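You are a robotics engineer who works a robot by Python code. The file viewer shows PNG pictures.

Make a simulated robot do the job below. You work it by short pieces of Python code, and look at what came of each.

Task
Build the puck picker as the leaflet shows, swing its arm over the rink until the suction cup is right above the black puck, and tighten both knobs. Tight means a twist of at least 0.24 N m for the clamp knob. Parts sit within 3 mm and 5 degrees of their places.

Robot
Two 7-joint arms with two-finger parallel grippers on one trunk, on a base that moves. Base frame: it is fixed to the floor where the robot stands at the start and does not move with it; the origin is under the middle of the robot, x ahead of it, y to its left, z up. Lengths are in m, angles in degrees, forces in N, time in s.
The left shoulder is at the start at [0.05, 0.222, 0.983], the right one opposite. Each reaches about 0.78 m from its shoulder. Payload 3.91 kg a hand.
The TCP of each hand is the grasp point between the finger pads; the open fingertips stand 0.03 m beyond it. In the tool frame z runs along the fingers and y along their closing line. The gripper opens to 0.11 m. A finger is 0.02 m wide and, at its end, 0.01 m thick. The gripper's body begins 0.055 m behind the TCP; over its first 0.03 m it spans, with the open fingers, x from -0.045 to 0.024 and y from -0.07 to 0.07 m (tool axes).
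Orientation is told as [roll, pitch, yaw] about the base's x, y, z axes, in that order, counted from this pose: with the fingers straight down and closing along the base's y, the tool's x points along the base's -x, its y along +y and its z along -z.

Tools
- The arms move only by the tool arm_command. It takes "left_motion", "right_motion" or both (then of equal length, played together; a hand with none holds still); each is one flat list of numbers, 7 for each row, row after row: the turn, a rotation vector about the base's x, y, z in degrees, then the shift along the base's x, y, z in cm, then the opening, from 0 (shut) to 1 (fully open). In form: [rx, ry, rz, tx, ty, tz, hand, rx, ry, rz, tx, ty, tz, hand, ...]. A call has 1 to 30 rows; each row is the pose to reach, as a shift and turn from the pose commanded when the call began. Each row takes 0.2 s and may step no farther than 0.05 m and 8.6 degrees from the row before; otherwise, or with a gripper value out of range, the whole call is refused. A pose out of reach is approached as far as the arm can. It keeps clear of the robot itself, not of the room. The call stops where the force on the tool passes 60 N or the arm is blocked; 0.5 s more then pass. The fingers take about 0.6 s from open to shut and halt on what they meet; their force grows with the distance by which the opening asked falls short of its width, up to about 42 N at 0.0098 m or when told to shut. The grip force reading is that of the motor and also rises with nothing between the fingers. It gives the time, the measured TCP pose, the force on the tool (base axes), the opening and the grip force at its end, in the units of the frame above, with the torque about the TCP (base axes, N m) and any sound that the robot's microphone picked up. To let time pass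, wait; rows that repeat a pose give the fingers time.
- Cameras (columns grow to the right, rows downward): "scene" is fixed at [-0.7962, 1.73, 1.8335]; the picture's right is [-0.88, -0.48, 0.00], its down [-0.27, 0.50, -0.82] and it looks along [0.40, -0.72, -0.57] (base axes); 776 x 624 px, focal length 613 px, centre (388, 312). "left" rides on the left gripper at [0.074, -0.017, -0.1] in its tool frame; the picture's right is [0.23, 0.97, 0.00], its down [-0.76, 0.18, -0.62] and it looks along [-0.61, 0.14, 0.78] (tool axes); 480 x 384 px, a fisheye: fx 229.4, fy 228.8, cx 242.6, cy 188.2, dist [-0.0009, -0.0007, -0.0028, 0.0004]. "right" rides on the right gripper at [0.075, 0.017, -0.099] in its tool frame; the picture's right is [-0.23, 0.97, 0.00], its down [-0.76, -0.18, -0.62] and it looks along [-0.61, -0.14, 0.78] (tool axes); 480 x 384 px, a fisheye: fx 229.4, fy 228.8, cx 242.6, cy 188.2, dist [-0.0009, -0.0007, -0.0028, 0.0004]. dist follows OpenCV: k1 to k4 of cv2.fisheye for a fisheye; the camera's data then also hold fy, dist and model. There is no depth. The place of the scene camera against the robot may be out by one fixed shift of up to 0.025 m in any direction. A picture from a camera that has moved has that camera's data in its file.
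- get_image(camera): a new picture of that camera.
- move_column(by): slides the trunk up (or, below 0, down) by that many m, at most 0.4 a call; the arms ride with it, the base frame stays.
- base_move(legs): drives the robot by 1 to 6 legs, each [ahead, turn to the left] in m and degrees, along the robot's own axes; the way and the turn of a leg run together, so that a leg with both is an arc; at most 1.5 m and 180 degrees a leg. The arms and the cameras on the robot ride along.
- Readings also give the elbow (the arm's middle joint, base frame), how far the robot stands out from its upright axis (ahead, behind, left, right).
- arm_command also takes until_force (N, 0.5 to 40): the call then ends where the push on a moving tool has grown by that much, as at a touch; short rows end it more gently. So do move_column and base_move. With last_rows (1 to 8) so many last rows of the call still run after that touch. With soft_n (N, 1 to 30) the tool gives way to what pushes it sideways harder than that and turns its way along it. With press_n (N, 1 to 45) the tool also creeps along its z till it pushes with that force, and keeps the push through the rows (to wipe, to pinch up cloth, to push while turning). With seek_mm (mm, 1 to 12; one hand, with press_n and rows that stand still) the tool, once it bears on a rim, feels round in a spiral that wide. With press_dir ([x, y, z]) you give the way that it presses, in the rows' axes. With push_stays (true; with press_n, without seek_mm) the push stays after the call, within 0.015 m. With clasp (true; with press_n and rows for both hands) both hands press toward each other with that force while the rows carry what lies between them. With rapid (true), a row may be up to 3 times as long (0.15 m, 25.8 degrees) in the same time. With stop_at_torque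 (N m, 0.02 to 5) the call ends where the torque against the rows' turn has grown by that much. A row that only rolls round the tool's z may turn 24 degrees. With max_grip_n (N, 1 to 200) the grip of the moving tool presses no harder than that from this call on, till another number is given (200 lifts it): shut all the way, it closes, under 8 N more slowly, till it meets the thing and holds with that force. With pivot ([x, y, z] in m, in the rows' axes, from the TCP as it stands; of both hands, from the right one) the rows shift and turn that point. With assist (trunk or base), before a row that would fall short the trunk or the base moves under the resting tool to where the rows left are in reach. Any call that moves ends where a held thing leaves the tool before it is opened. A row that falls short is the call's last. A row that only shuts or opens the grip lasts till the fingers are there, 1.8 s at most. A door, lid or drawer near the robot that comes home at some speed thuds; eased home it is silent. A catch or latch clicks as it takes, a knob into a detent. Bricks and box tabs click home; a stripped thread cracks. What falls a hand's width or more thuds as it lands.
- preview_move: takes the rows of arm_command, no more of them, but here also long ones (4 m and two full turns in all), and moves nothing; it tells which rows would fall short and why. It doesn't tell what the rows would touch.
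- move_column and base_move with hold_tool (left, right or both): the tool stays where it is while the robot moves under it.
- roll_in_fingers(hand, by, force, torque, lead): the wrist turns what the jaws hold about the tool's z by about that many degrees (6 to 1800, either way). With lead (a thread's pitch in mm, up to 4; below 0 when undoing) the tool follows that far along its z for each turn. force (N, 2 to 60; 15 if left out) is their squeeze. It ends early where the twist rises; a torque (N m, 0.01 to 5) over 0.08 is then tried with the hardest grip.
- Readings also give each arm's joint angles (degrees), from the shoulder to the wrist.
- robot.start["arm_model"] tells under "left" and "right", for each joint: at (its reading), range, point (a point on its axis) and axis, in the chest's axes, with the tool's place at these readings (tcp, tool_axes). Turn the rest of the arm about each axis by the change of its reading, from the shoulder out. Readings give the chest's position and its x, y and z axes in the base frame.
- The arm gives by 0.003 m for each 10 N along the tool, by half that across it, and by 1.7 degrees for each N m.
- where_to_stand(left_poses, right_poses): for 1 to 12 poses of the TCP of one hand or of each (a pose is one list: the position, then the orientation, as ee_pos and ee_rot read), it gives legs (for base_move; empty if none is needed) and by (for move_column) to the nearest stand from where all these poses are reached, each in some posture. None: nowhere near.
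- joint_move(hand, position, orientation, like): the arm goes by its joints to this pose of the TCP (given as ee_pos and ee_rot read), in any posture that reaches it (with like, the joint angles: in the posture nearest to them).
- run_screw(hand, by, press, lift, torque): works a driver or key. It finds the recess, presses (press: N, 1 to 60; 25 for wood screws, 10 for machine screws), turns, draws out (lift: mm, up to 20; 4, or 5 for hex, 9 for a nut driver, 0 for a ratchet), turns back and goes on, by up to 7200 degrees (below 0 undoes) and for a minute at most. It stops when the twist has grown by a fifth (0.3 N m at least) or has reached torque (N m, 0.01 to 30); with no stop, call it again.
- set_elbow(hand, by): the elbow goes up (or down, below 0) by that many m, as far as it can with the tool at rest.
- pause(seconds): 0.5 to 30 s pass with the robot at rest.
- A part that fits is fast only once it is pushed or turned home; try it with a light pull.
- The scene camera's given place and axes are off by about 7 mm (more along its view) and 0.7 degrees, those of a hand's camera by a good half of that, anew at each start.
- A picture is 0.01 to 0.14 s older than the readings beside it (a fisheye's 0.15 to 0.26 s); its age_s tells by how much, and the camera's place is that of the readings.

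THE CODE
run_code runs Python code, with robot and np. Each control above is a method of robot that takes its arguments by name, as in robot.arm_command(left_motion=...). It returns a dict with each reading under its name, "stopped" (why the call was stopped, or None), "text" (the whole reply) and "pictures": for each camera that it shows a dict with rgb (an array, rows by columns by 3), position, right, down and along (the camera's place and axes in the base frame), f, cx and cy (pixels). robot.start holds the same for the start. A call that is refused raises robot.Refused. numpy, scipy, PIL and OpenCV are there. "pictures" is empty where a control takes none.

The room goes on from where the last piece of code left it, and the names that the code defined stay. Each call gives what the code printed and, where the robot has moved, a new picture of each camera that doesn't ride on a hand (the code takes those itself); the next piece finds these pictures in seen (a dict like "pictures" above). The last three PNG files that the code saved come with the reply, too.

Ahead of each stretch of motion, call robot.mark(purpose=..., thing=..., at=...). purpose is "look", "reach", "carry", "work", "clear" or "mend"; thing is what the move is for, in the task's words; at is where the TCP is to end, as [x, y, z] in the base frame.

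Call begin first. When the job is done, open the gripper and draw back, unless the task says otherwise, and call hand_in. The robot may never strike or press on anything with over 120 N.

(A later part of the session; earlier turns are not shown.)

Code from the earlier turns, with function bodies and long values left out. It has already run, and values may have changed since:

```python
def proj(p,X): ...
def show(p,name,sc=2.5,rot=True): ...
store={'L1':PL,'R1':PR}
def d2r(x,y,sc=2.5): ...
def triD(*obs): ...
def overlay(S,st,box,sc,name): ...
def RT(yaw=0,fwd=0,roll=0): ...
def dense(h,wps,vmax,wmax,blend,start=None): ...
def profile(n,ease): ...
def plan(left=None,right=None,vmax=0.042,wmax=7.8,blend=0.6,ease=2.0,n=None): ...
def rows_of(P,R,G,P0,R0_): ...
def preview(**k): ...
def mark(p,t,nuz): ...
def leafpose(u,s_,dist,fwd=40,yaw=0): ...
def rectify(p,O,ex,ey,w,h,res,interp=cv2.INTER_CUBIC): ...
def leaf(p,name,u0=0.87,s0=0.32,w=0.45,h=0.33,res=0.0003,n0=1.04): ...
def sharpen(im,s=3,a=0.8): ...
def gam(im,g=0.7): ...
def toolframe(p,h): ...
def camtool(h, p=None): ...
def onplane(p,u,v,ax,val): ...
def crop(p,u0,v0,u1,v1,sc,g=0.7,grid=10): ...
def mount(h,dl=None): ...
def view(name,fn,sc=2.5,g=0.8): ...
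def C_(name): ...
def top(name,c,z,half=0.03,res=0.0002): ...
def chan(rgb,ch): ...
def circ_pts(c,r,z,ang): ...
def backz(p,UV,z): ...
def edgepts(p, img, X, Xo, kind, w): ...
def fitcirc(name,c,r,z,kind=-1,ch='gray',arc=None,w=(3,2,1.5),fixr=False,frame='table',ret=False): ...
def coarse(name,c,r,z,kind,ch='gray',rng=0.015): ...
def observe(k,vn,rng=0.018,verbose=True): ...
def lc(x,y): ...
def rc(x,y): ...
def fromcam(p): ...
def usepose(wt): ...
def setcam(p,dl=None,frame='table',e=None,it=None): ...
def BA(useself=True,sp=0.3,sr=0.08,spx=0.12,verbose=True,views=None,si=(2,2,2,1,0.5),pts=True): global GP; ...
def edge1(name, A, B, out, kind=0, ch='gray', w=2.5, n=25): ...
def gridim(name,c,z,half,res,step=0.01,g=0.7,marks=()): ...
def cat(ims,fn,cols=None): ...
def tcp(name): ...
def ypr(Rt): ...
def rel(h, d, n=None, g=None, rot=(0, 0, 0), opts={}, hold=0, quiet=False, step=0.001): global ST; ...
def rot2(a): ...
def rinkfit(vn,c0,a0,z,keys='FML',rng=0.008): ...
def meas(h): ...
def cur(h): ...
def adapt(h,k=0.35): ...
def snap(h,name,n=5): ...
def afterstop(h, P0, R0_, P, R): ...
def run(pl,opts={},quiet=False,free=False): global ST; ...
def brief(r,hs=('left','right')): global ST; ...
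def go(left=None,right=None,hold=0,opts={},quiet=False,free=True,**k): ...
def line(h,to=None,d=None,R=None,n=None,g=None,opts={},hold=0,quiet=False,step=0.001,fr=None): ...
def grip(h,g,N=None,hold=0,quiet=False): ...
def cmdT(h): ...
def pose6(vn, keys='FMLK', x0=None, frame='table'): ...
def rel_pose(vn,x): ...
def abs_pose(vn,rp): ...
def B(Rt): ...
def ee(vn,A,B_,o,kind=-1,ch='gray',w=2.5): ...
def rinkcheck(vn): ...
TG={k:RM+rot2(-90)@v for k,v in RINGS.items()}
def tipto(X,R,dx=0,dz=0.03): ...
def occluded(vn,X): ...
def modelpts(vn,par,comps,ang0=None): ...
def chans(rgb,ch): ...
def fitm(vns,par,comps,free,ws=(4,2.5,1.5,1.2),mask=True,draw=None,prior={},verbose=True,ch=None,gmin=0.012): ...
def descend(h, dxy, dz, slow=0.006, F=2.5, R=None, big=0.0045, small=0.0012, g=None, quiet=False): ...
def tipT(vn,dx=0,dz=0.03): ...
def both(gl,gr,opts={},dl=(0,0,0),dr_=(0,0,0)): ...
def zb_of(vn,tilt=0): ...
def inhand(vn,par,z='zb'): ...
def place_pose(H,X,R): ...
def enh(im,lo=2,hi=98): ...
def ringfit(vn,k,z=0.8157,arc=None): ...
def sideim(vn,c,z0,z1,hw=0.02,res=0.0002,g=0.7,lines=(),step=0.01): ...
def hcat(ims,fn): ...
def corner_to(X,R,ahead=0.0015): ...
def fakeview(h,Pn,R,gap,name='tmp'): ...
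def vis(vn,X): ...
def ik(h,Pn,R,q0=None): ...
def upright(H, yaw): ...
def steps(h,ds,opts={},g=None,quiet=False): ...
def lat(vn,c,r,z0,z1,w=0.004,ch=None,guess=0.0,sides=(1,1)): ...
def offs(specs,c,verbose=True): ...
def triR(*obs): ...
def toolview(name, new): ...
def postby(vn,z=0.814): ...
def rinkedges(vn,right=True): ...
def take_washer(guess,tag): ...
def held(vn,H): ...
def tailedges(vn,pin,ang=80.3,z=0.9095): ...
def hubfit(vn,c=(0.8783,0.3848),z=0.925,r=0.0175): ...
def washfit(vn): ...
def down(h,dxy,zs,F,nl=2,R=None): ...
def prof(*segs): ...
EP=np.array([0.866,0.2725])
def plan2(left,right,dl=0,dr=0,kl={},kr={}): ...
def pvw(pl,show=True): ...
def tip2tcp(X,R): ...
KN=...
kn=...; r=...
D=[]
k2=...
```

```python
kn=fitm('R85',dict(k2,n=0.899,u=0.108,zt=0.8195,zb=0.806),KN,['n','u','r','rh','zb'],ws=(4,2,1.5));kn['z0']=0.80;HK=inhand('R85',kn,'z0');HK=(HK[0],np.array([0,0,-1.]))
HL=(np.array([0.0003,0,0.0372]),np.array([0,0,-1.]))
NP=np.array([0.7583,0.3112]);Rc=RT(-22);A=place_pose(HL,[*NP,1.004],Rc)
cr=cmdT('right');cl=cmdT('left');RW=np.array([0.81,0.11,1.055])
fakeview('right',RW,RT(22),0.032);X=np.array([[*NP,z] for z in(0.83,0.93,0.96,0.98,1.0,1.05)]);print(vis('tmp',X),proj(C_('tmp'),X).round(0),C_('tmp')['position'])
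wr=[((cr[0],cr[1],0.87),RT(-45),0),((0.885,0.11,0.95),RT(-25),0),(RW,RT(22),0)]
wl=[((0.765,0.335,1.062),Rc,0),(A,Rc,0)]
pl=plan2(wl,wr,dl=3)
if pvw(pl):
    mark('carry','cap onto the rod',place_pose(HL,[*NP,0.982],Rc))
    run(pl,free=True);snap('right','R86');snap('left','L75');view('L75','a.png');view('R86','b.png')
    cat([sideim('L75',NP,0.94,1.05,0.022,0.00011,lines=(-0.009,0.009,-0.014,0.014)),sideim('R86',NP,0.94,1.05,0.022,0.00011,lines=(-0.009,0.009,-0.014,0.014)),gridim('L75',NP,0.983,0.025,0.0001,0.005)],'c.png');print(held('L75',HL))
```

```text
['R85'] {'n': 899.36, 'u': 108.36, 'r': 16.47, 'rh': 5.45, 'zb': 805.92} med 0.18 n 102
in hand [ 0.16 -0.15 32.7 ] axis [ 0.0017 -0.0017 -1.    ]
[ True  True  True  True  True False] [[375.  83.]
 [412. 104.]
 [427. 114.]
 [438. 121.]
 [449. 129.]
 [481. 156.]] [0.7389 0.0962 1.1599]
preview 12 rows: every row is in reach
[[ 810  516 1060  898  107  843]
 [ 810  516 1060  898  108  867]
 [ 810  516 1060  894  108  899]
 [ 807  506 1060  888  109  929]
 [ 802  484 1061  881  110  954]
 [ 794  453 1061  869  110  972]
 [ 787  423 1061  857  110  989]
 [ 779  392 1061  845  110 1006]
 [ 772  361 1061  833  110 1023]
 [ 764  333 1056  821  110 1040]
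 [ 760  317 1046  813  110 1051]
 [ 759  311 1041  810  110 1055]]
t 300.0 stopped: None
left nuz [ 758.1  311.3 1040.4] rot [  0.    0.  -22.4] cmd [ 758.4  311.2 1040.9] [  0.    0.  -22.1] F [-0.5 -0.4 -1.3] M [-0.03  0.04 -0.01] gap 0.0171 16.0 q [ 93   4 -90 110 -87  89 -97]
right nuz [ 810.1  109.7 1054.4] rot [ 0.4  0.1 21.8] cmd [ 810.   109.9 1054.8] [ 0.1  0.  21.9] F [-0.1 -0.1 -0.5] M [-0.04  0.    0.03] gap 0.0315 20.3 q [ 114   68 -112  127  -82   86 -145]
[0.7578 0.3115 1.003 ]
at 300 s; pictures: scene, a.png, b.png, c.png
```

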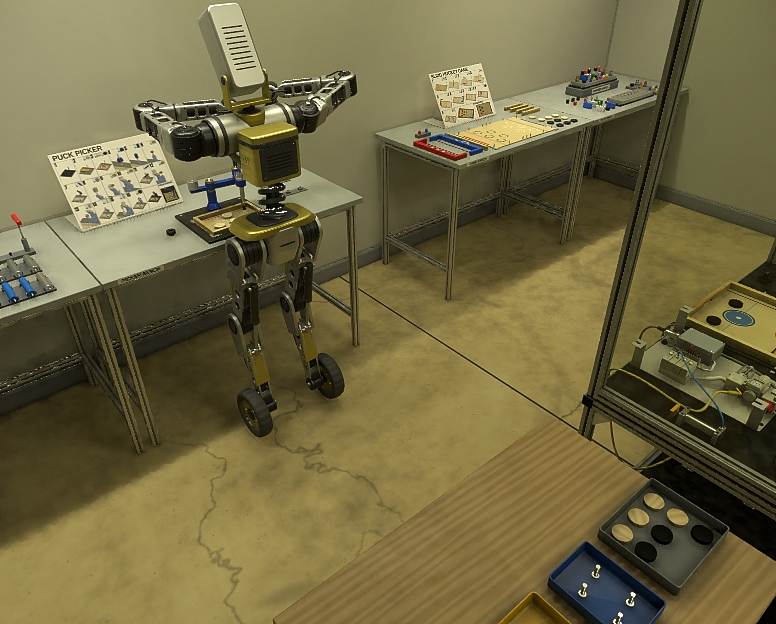

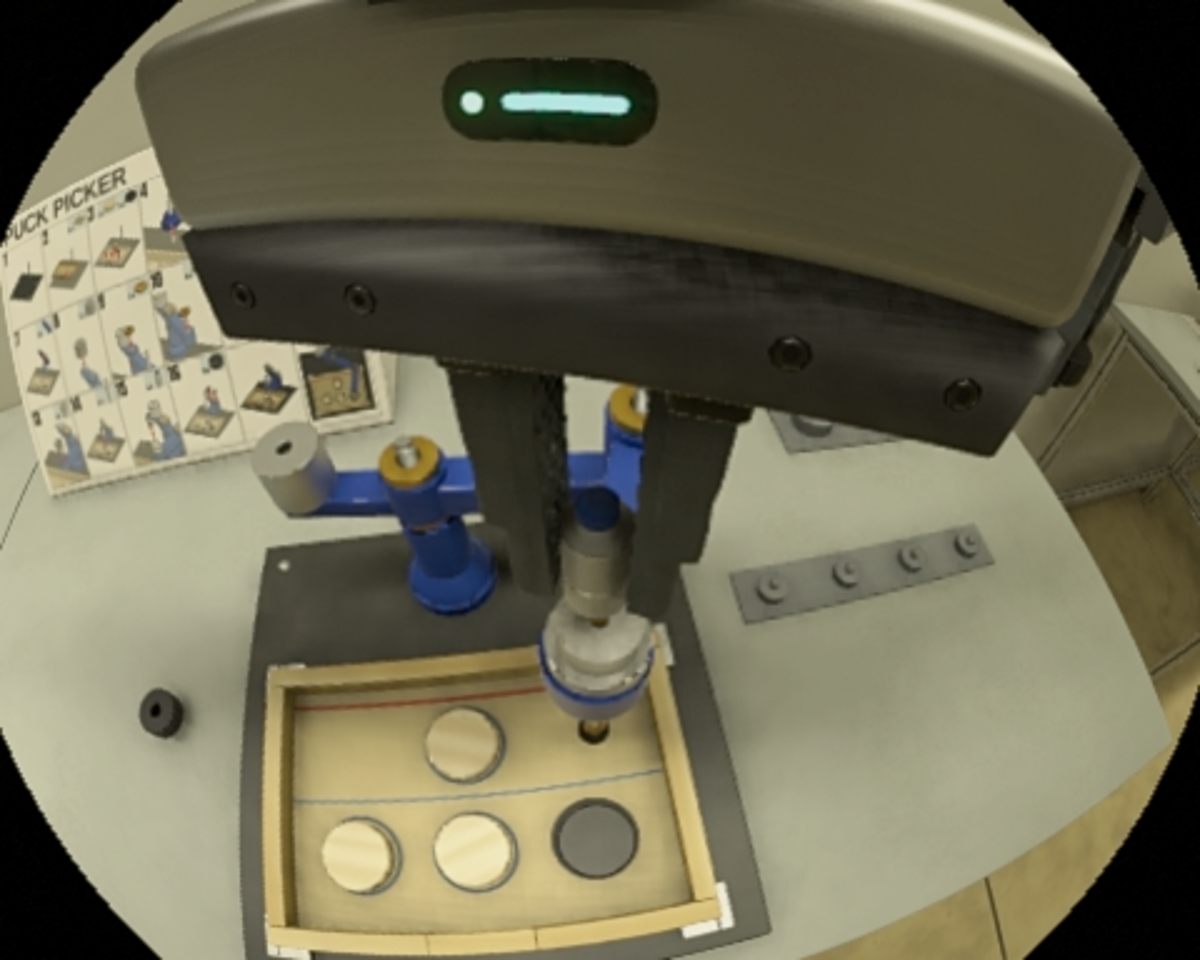

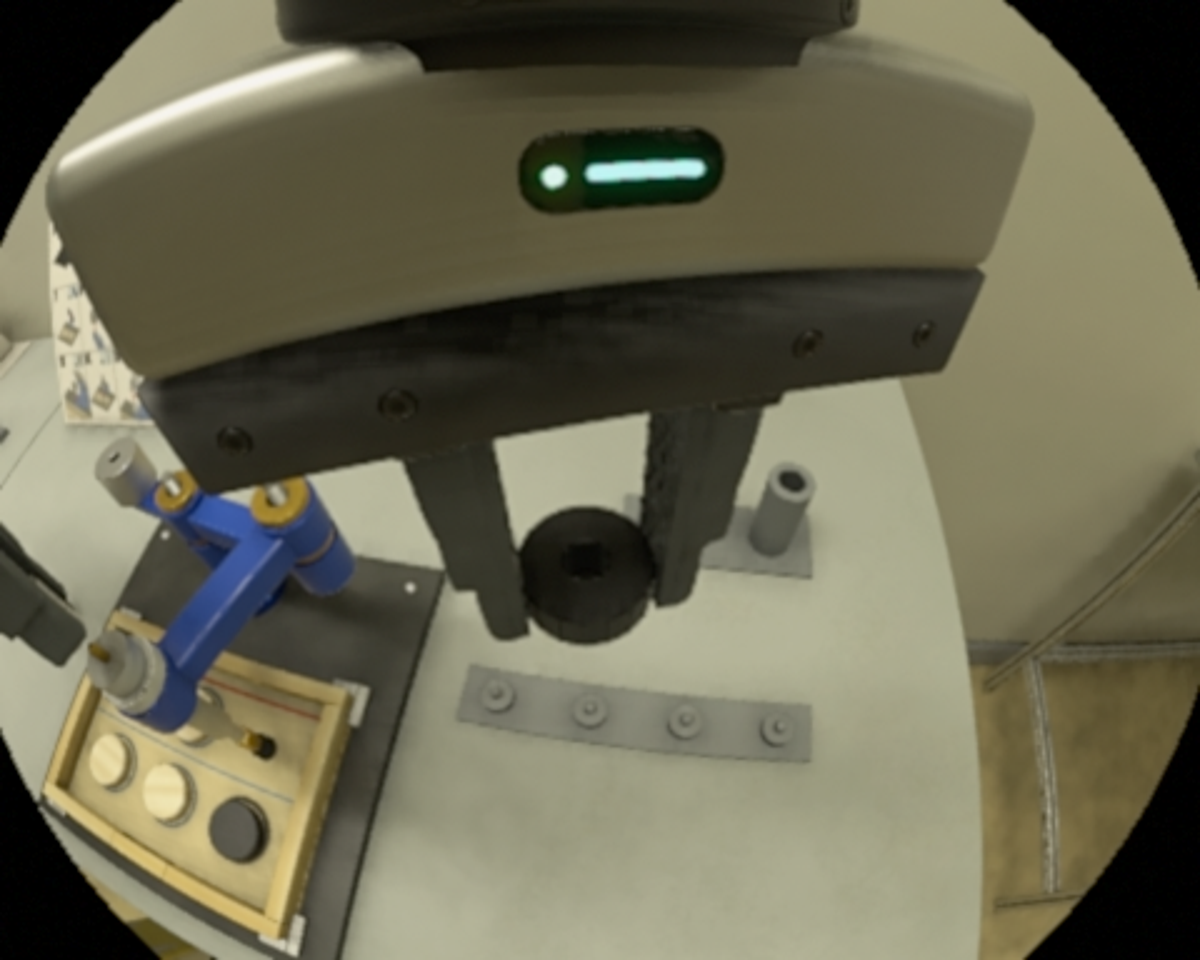

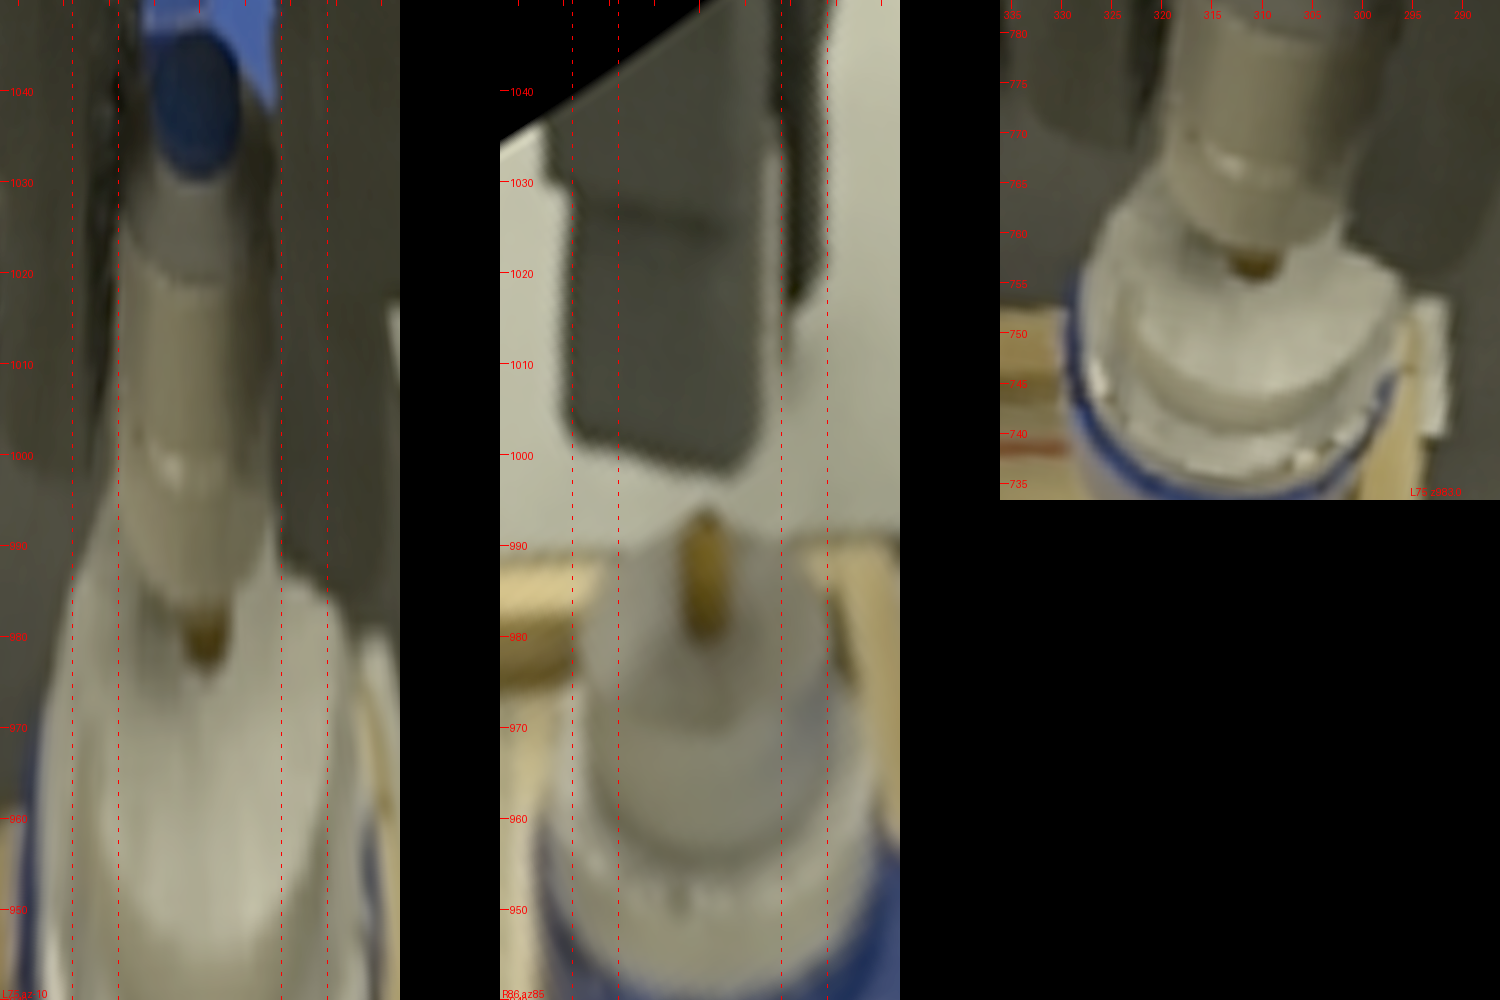

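```python
zs=prof((0.005,0.0025),(0.025,0.0015));print(len(zs))
r=down('left',(0.0005,-0.0012),zs,4)
snap('right','R87');snap('left','L76');print(held('L76',HL))
cat([sideim('L76',NP,0.92,1.03,0.022,0.00011,lines=(-0.009,0.009,-0.014,0.014)),sideim('R87',NP,0.92,1.03,0.022,0.00011,lines=(-0.009,0.009,-0.014,0.014)),crop(store['L76'],205,80,285,200,8,0.6,0).rotate(180)],'c.png')
```

```text
16
t 303.9 stopped: stopped in row 16 (left hand): the force on the tool changed by as much as was asked; the commanded pose now lies on the row's line, as far along as t
left nuz [ 758.7  309.7 1019.1] rot [  0.2  -0.3 -22.6] cmd [ 758.9  310.  1019.1] [  0.    0.  -22.1] F [-0.1  0.9  2.5] M [ 0.01 -0.03 -0.01] gap 0.0171 16.0 q [ 92   3 -94 109 -90  86 -97]
 > heard snap
[0.7589 0.3097 0.9811]
at 304 s; pictures: scene, c.png
```

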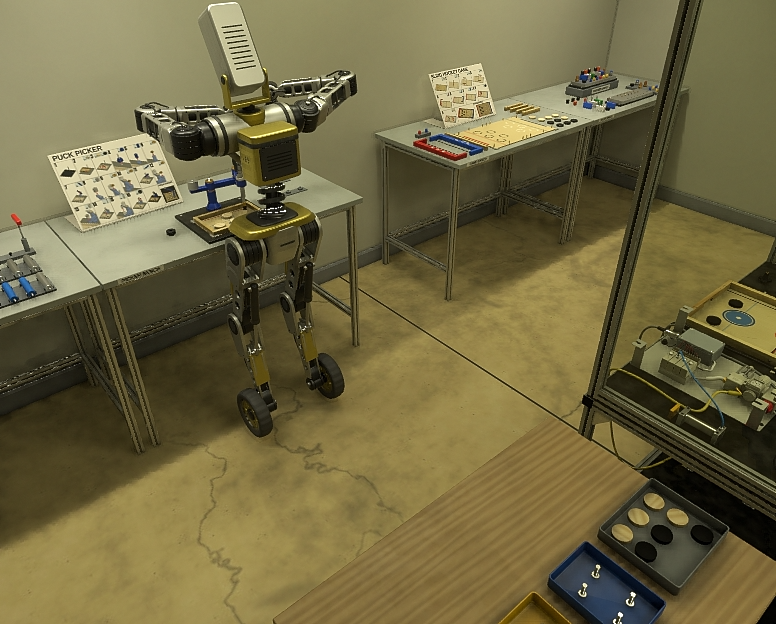

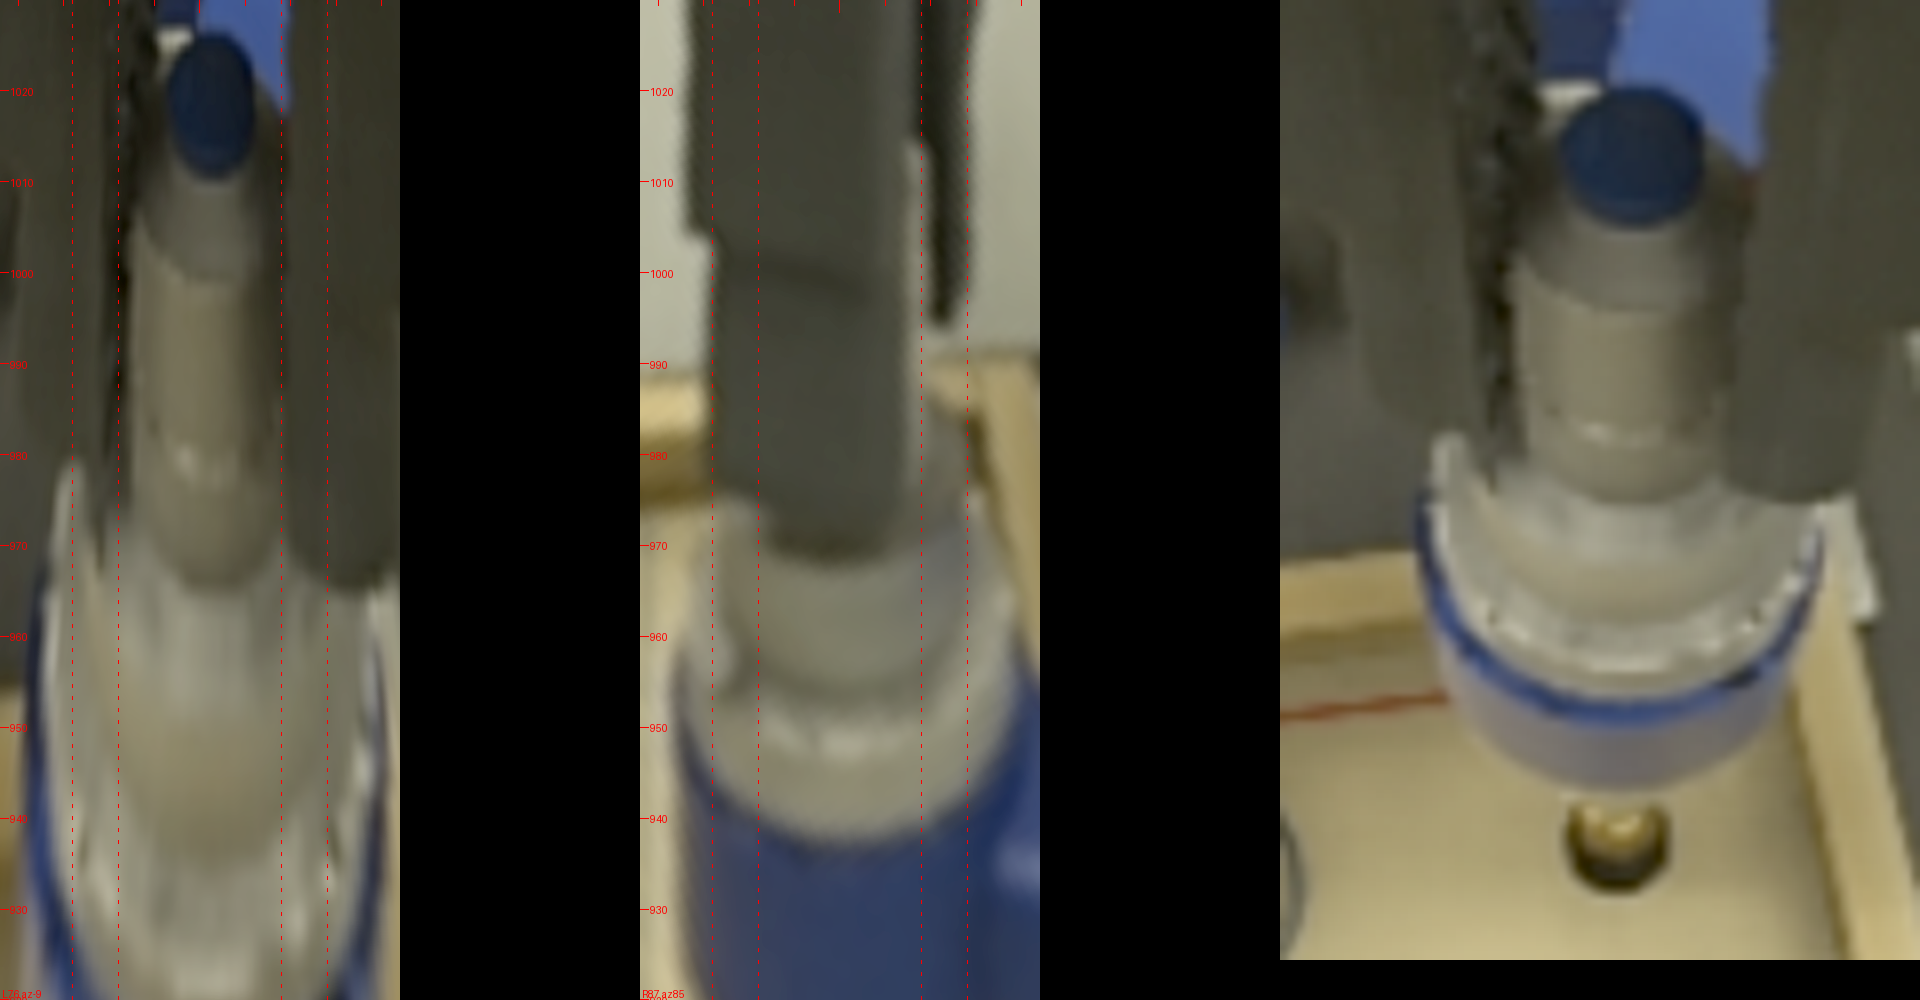

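```python
mark('clear','cap',(0.759,0.31,1.07))
line('left',d=(0,0,0.0018),n=1,g=0.31,quiet=True);grip('left',0.31,quiet=True)
snap('right','R88');snap('left','L77')
cl=cmdT('left');cr=cmdT('right');KL=np.array([0.795,0.610])
kl=fitm(['L74','L68'],dict(k2,n=0.795,u=0.610,zt=0.8195,zb=0.806,r=0.0165),KN,['n','u'],ws=(6,3,2,1.5));KL=np.array([kl['n'],kl['u']])
wl=[((cl[0],cl[1],1.055),RT(-22),0.31),((cl[0]+0.003,cl[1]+0.025,1.078),RT(-18),0.34),((0.785,0.52,1.02),RT(25),0.44),((KL[0],KL[1]-0.005,0.92),RT(52),0.44),((*KL,0.866),RT(60),0.44)]
Rk=RT(32);A=place_pose(HK,[*EP,0.989],Rk)
wr=[((0.858,0.25,1.045),Rk,0),(A,Rk,0)]
pl=plan2(wl,wr,dr=7)
if pvw(pl):
    mark('carry','knob onto the elbow pin',place_pose(HK,[*EP,0.975],Rk))
    run(pl,free=True);snap('right','R89');snap('left','L78');view('L78','a.png');view('R89','b.png');print(tipT('L78'))
    D=[];kl=fitm('L78',dict(kl),KN,['n','u','r','rh'],draw=D,ws=(5,3,2,1.5))
    cat([sideim(v,NP,0.92,1.03,0.022,0.00015,lines=(-0.009,0.009,-0.014,0.014)) for v in('L77','R88')]+D,'c.png')
```

```text
['L74', 'L68'] {'n': 792.29, 'u': 608.31} med 0.19 n 217
preview 15 rows: every row is in reach
[[ 759  311 1032  810  110 1055]
 [ 760  316 1054  810  110 1055]
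 [ 762  339 1072  810  110 1055]
 [ 766  370 1067  810  110 1055]
 [ 770  403 1057  810  110 1055]
 [ 774  435 1046  810  110 1055]
 [ 779  468 1036  810  110 1055]
 [ 783  500 1026  813  119 1054]
 [ 786  528 1008  820  140 1053]
 [ 788  551  982  830  169 1051]
 [ 790  574  956  840  198 1049]
 [ 791  594  928  850  227 1046]
 [ 792  605  896  859  253 1038]
 [ 792  608  874  864  268 1027]
 [ 792  608  866  866  273 1022]]
t 308.5 stopped: None
left nuz [791.3 609.7 865.1] rot [ 0.2  0.2 60. ] cmd [791.9 608.8 865.7] [ 0.1  0.1 60. ] F [ 0.  -0.1  0. ] M [-0.02 -0.01 -0.01] gap 0.048 0.2 q [  71   61 -105  121 -115   69  -54]
right nuz [ 864.5  272.6 1020.4] rot [ 0.3 -0.2 31.6] cmd [ 865.5  272.7 1021.2] [ 0.1 -0.1 31.9] F [-0.9  0.5 -0.6] M [-0.02 -0.03  0.  ] gap 0.0315 20.5 q [ 104   32 -108  110  -83   76 -137]
[0.7897 0.6082 0.8338]
['L78'] {'n': 792.06, 'u': 608.41, 'r': 16.54, 'rh': 5.44} med 0.12 n 118
at 309 s; pictures: scene, a.png, b.png, c.png
```

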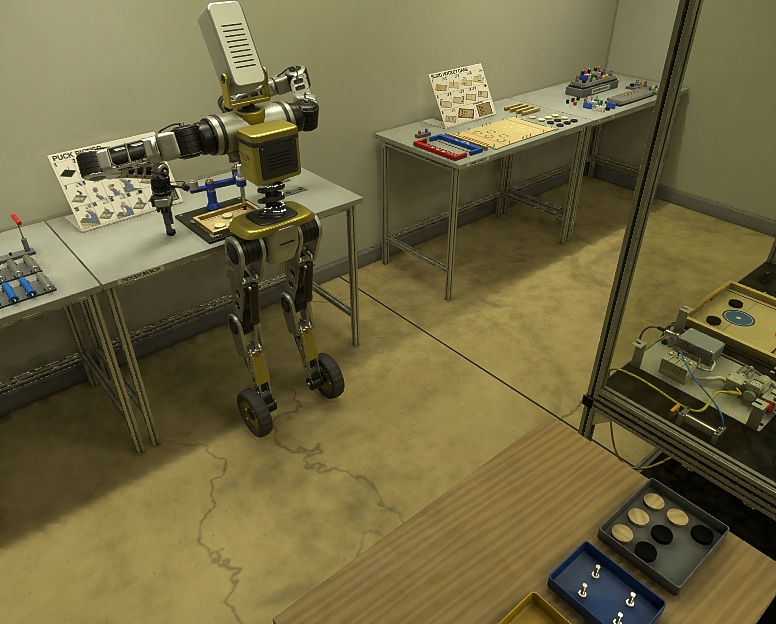

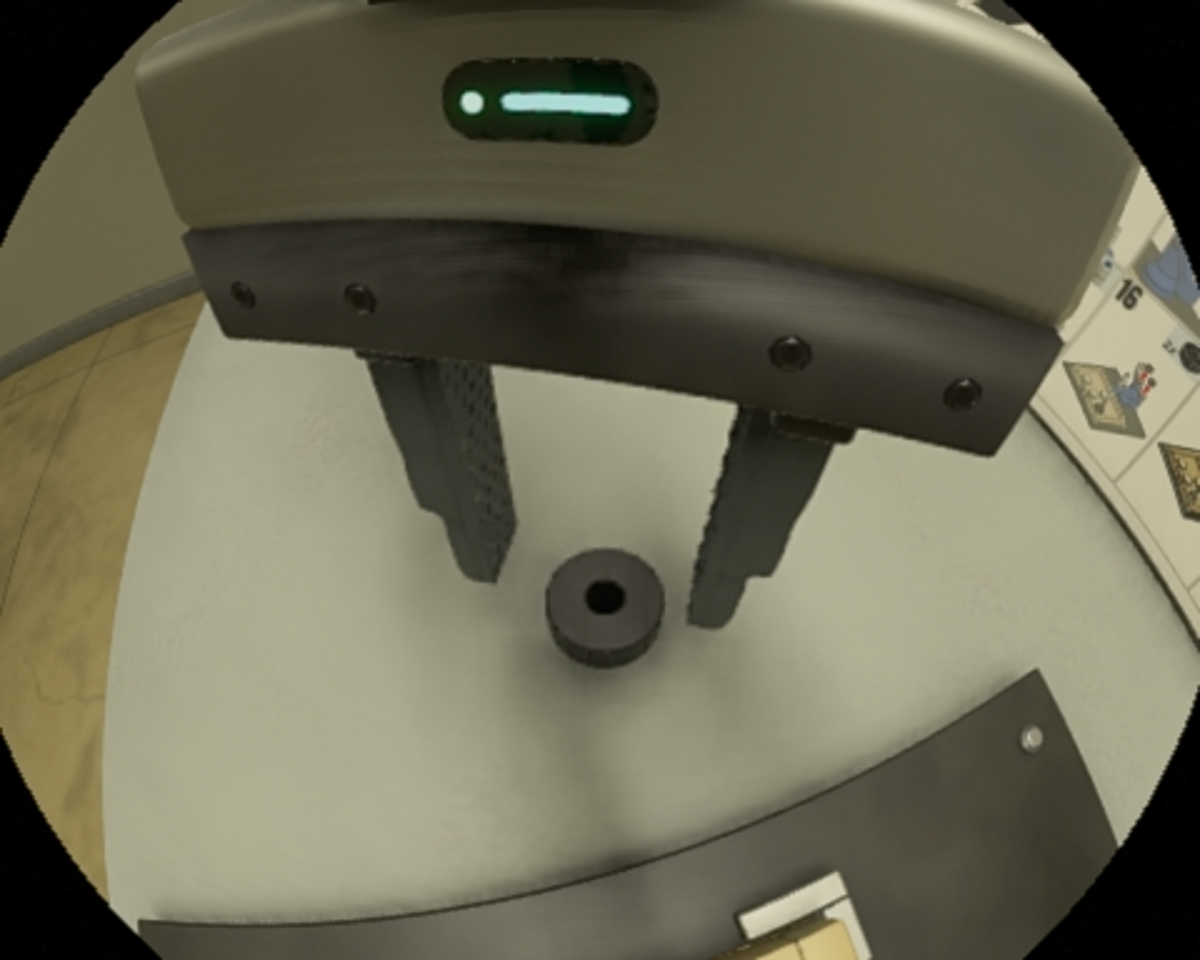

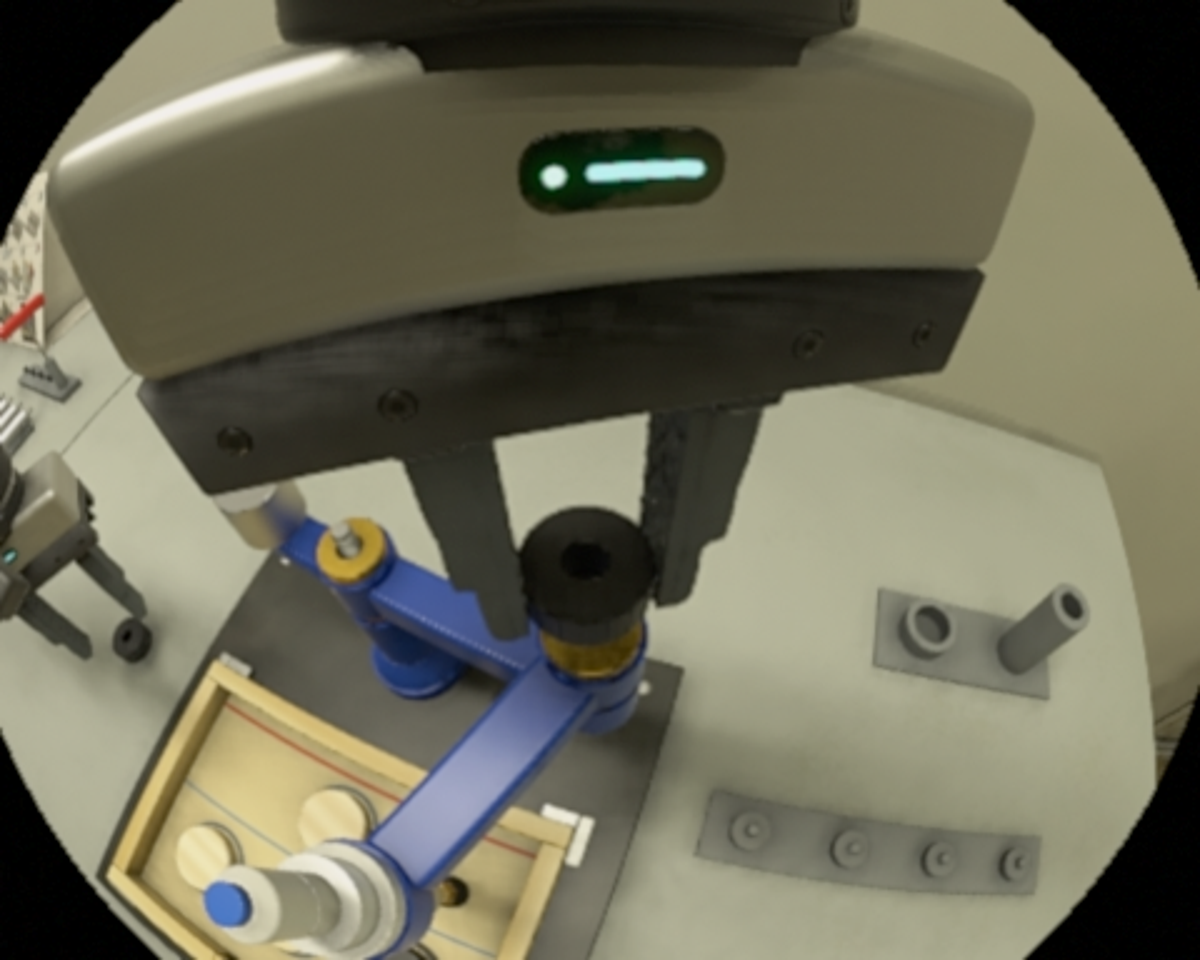

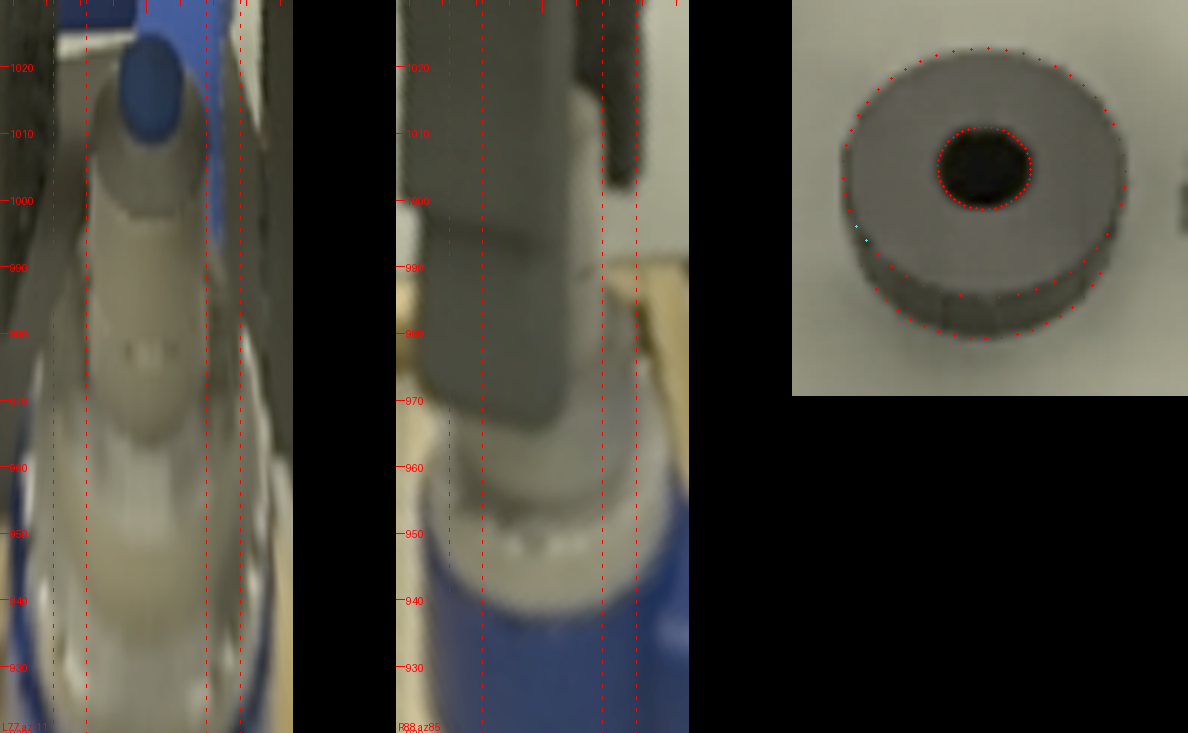

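```python
mark('reach','knob',(*KL,0.834))
r=descend('left',(0.0023,0.0002),0.0315,slow=0.004)
if not r['stopped']:
    r=grip('left',0,20);snap('left','L79');print(tipT('L79'))
    kl=fitm('L79',dict(kl),KN,['n','u','r','rh'],ws=(4,2,1.5));kl['z0']=0.80;HKL=inhand('L79',kl,'z0');HKL=(HKL[0],np.array([0,0,-1.]))
X=np.array([[*EP,z] for z in(0.93,0.96,0.98,1.0,1.05)])
for P in[(0.81,0.50,1.05),(0.82,0.49,1.05),(0.83,0.49,1.06),(0.83,0.49,1.03)]:
  for y in(200,215):
    fakeview('left',P,RT(y),0.032);U=proj(C_('tmp'),X);print(P,y,vis('tmp',X).astype(int),U[2].round(0),np.hypot(*(U[1:4]-[242,188]).T).round(0),C_('tmp')['position'].round(3),ik('left',P,RT(y),[96,46,-88,125,-83,93,100]))
```

```text
t 311.0 stopped: None
left nuz [796.1 607.6 835.9] rot [ 0.2  0.2 60. ] cmd [794.2 609.  834.2] [ 0.1  0.1 60. ] F [ 1.2 -0.2  0.5] M [0.02 0.01 0.03] gap 0.048 0.1 q [  68   58 -106  116 -118   66  -54]
t 312.4 stopped: None
left nuz [795.7 608.  835.8] rot [-0.2  0.1 60. ] cmd [794.2 609.  834.2] [ 0.1  0.1 60. ] F [-0.2 -0.2 -0.2] M [-0.01  0.04  0.  ] gap 0.0331 20.4 q [  67   59 -106  117 -118   65  -54]
 > left_mean force [-0.01, 0.04, -0.03]
 > right_mean force [0.05, 0.24, -0.24]
[0.7942 0.6074 0.8034]
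['L79'] {'n': 794.18, 'u': 607.17, 'r': 16.21, 'rh': 5.49} med 0.21 n 106
in hand [ 0.22 -0.05 33.39] axis [ 0.0046 -0.0042 -1.    ]
(0.81, 0.5, 1.05) 200 [1 1 1 1 1] [419. 200.] [169. 177. 186.] [0.872 0.539 1.149] (array([ 92.,  43., -88., 124., -87.,  92., 102.]), np.float64(0.0))
(0.81, 0.5, 1.05) 215 [1 1 1 1 0] [387. 231.] [143. 151. 160.] [0.86  0.553 1.149] (array([ 92.,  43., -88., 124., -87.,  92., 117.]), np.float64(0.0))
(0.82, 0.49, 1.05) 200 [1 1 1 1 1] [411. 202.] [161. 169. 178.] [0.882 0.529 1.149] (array([ 91.,  41., -88., 122., -88.,  92., 101.]), np.float64(0.0))
(0.82, 0.49, 1.05) 215 [1 1 1 1 0] [379. 231.] [135. 144. 153.] [0.87  0.543 1.149] (array([ 91.,  41., -88., 122., -88.,  92., 116.]), np.float64(0.0))
(0.83, 0.49, 1.06) 200 [1 1 1 1 1] [401. 201.] [152. 160. 168.] [0.892 0.529 1.159] (array([ 93.,  40., -88., 119., -86.,  92.,  99.]), np.float64(0.0))
(0.83, 0.49, 1.06) 215 [1 1 1 1 0] [370. 229.] [127. 134. 143.] [0.88  0.543 1.159] (array([ 93.,  40., -88., 119., -86.,  92., 114.]), np.float64(0.0))
(0.83, 0.49, 1.03) 200 [1 1 1 1 1] [412. 218.] [164. 173. 183.] [0.892 0.529 1.129] (array([ 88.,  40., -88., 119., -91.,  91.,  99.]), np.float64(0.0))
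(0.83, 0.49, 1.03) 215 [1 1 1 0 0] [378. 247.] [139. 148. 158.] [0.88  0.543 1.129] (array([ 88.,  40., -88., 119., -91.,  91., 114.]), np.float64(0.0))
at 312 s; pictures: scene
```

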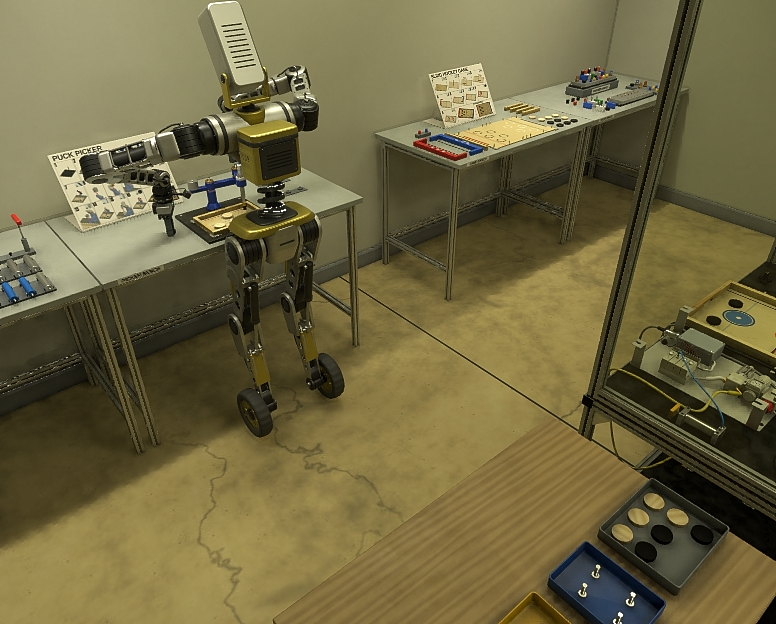

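```python
cl=cmdT('left');LW=np.array([0.838,0.495,1.03])
wl=[((cl[0],cl[1],0.865),RT(62),0),((0.80,0.59,0.95),RT(120),0),(LW,RT(200),0)]
pl=plan(left=wl,vmax=0.036,blend=0.5,ease=2.5,wmax=8.2)
if pvw(pl,False):
    mark('carry','knob for the post',LW)
    run(pl,free=True);snap('right','R90');snap('left','L80');view('L80','a.png')
    cat([sideim('L80',EP,0.92,1.04,0.025,0.00013,lines=(-0.0165,0.0165,-0.0045,0.0045),g=0.5),sideim('R90',EP,0.90,1.04,0.025,0.00015,lines=(-0.0165,0.0165),g=0.5),gridim('R90',EP,0.964,0.025,0.0001,0.005)],'c.png');print(held('R90',HK))
```

```text
preview 20 rows: every row is in reach
t 316.8 stopped: None
left nuz [ 840.1  493.5 1028.3] rot [ -0.3   0.  200.1] cmd [ 838.7  494.5 1029.4] [ -0.1  -0.  200. ] F [ 0.6 -0.4 -0.6] M [0.04 0.   0.01] gap 0.0331 20.5 q [ 87  40 -85 118 -91  94  98]
[0.8644 0.2722 0.9896]
at 317 s; pictures: scene, a.png, c.png
```

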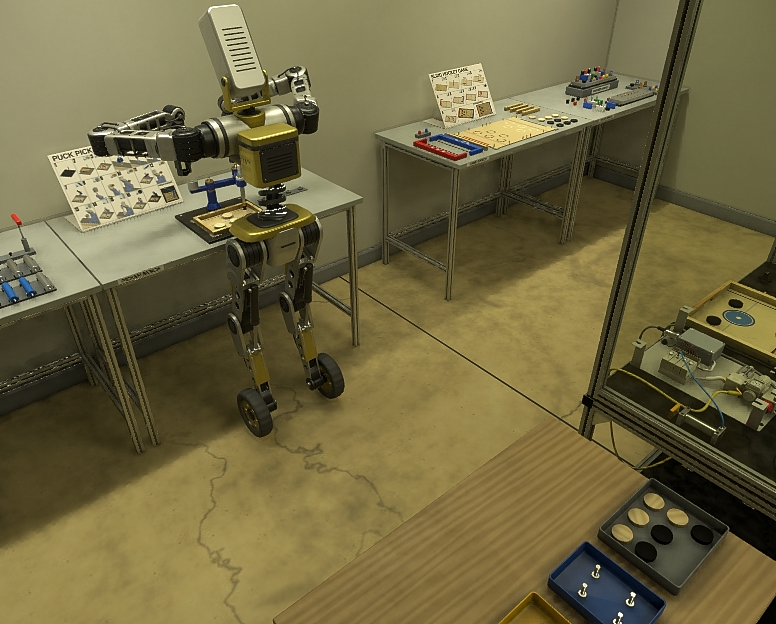

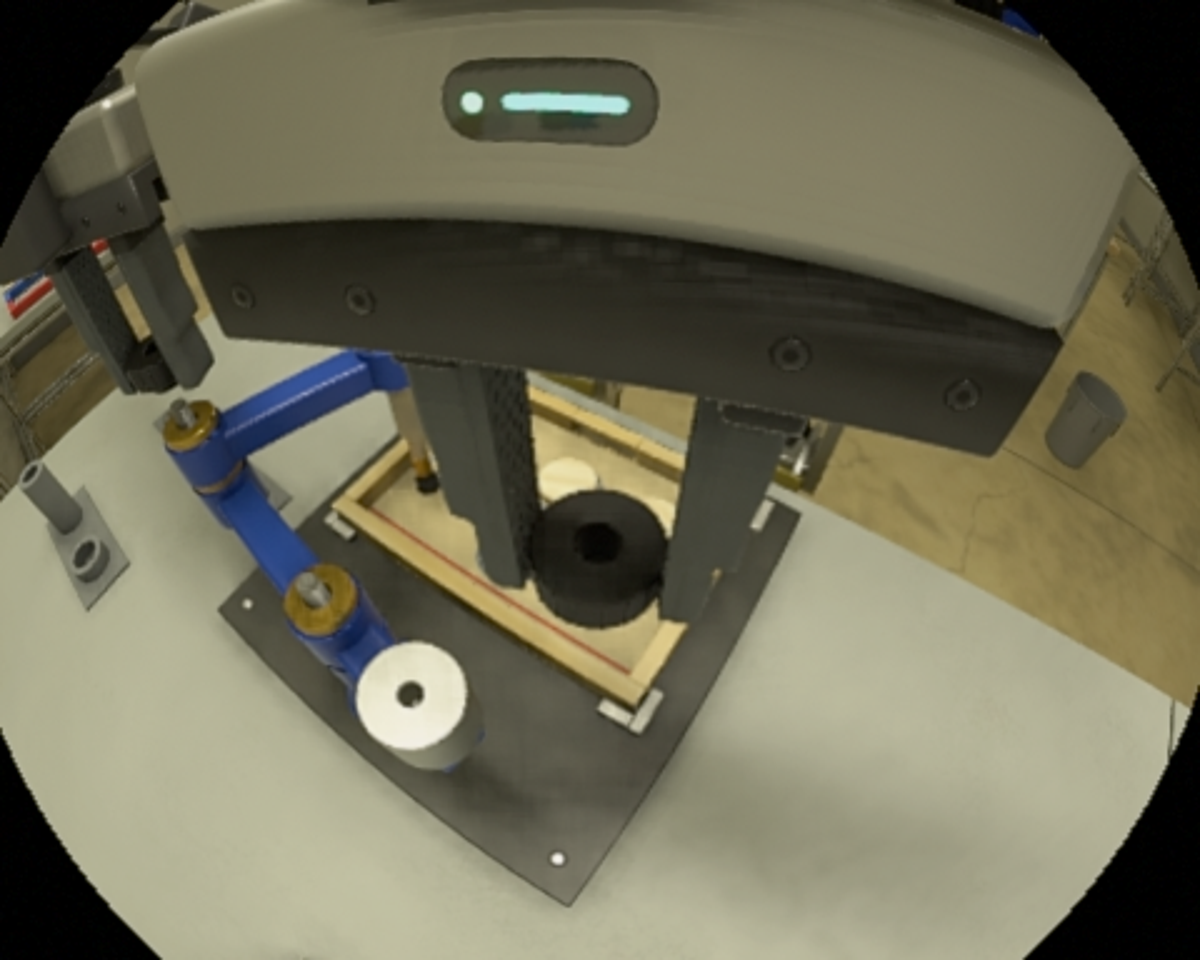

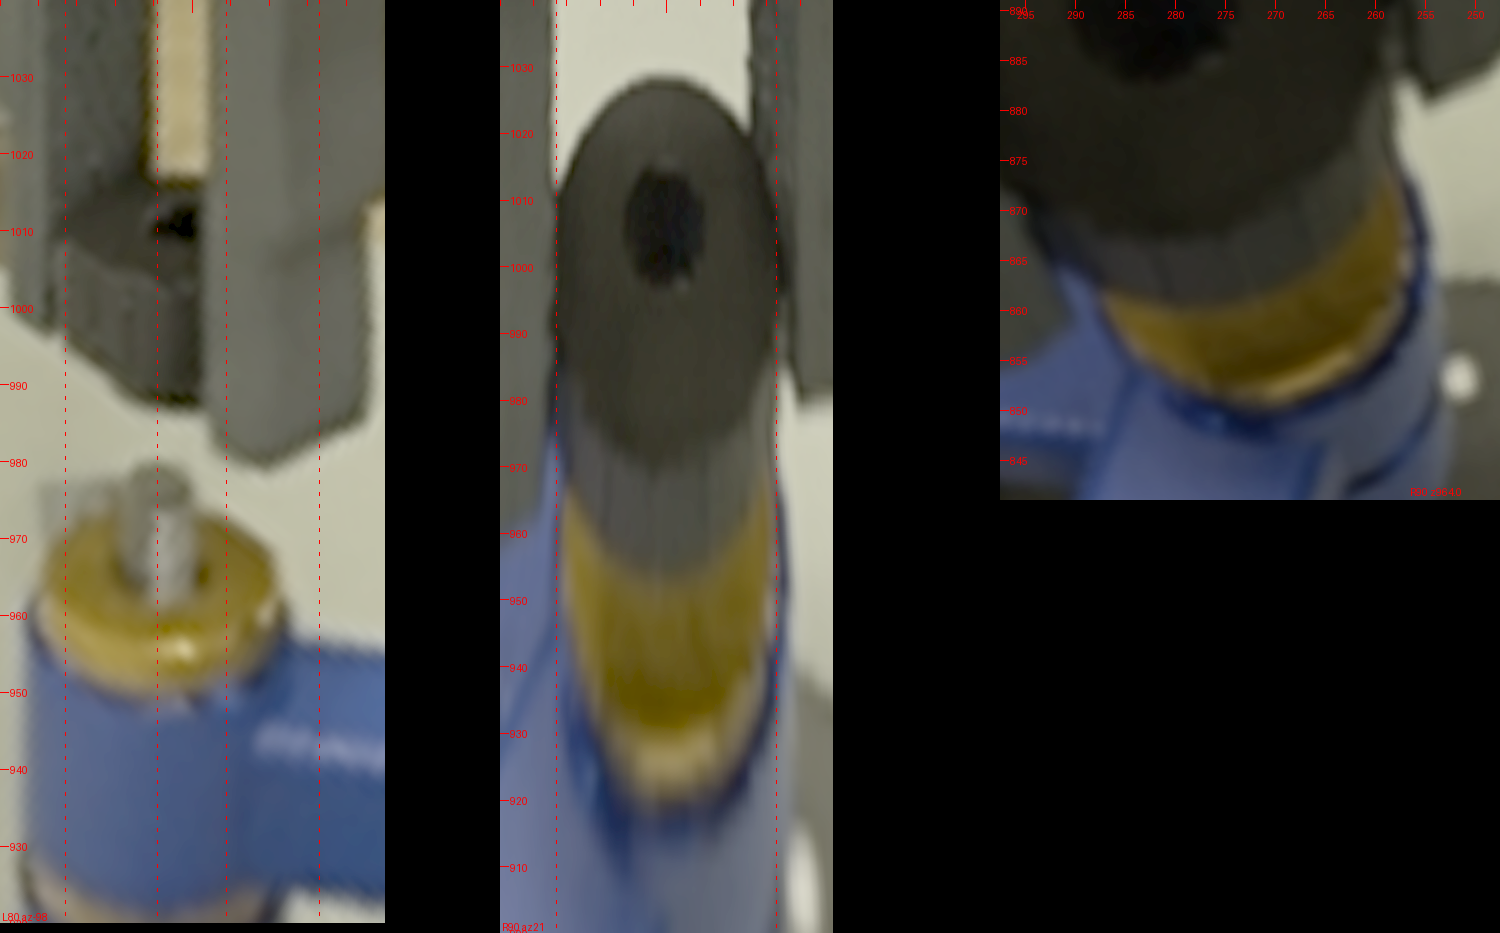

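```python
zs=prof((0.008,0.0027),(0.026,0.0013));print(len(zs))
r=down('right',(0.0038,0.0009),zs,3,nl=3)
snap('right','R91');snap('left','L81');print(held('R91',HK))
EP=np.array([0.868,0.273])
cat([sideim('L81',EP,0.92,1.04,0.025,0.00013,lines=(-0.0165,0.0165,-0.0045,0.0045),g=0.5),sideim('R91',EP,0.90,1.04,0.025,0.00015,lines=(-0.0165,0.0165),g=0.5),crop(store['R91'],205,90,285,200,7,0.45,0).rotate(180)],'c.png')
```

```text
17
t 320.1 stopped: stopped in row 14 (right hand): the force on the tool changed by as much as was asked; the commanded pose now lies on the row's line, as far along as 
right nuz [ 871.1  272.3 1002.8] rot [ 0.3 -0.3 31.7] cmd [ 869.3  273.6 1002.8] [ 0.1 -0.1 31.9] F [ 0.  -0.1  0.4] M [ 0.   -0.04  0.01] gap 0.0315 20.2 q [ 103   32 -109  109  -83   74 -138]
[0.8717 0.2729 0.9706]
at 320 s; pictures: scene, c.png
```

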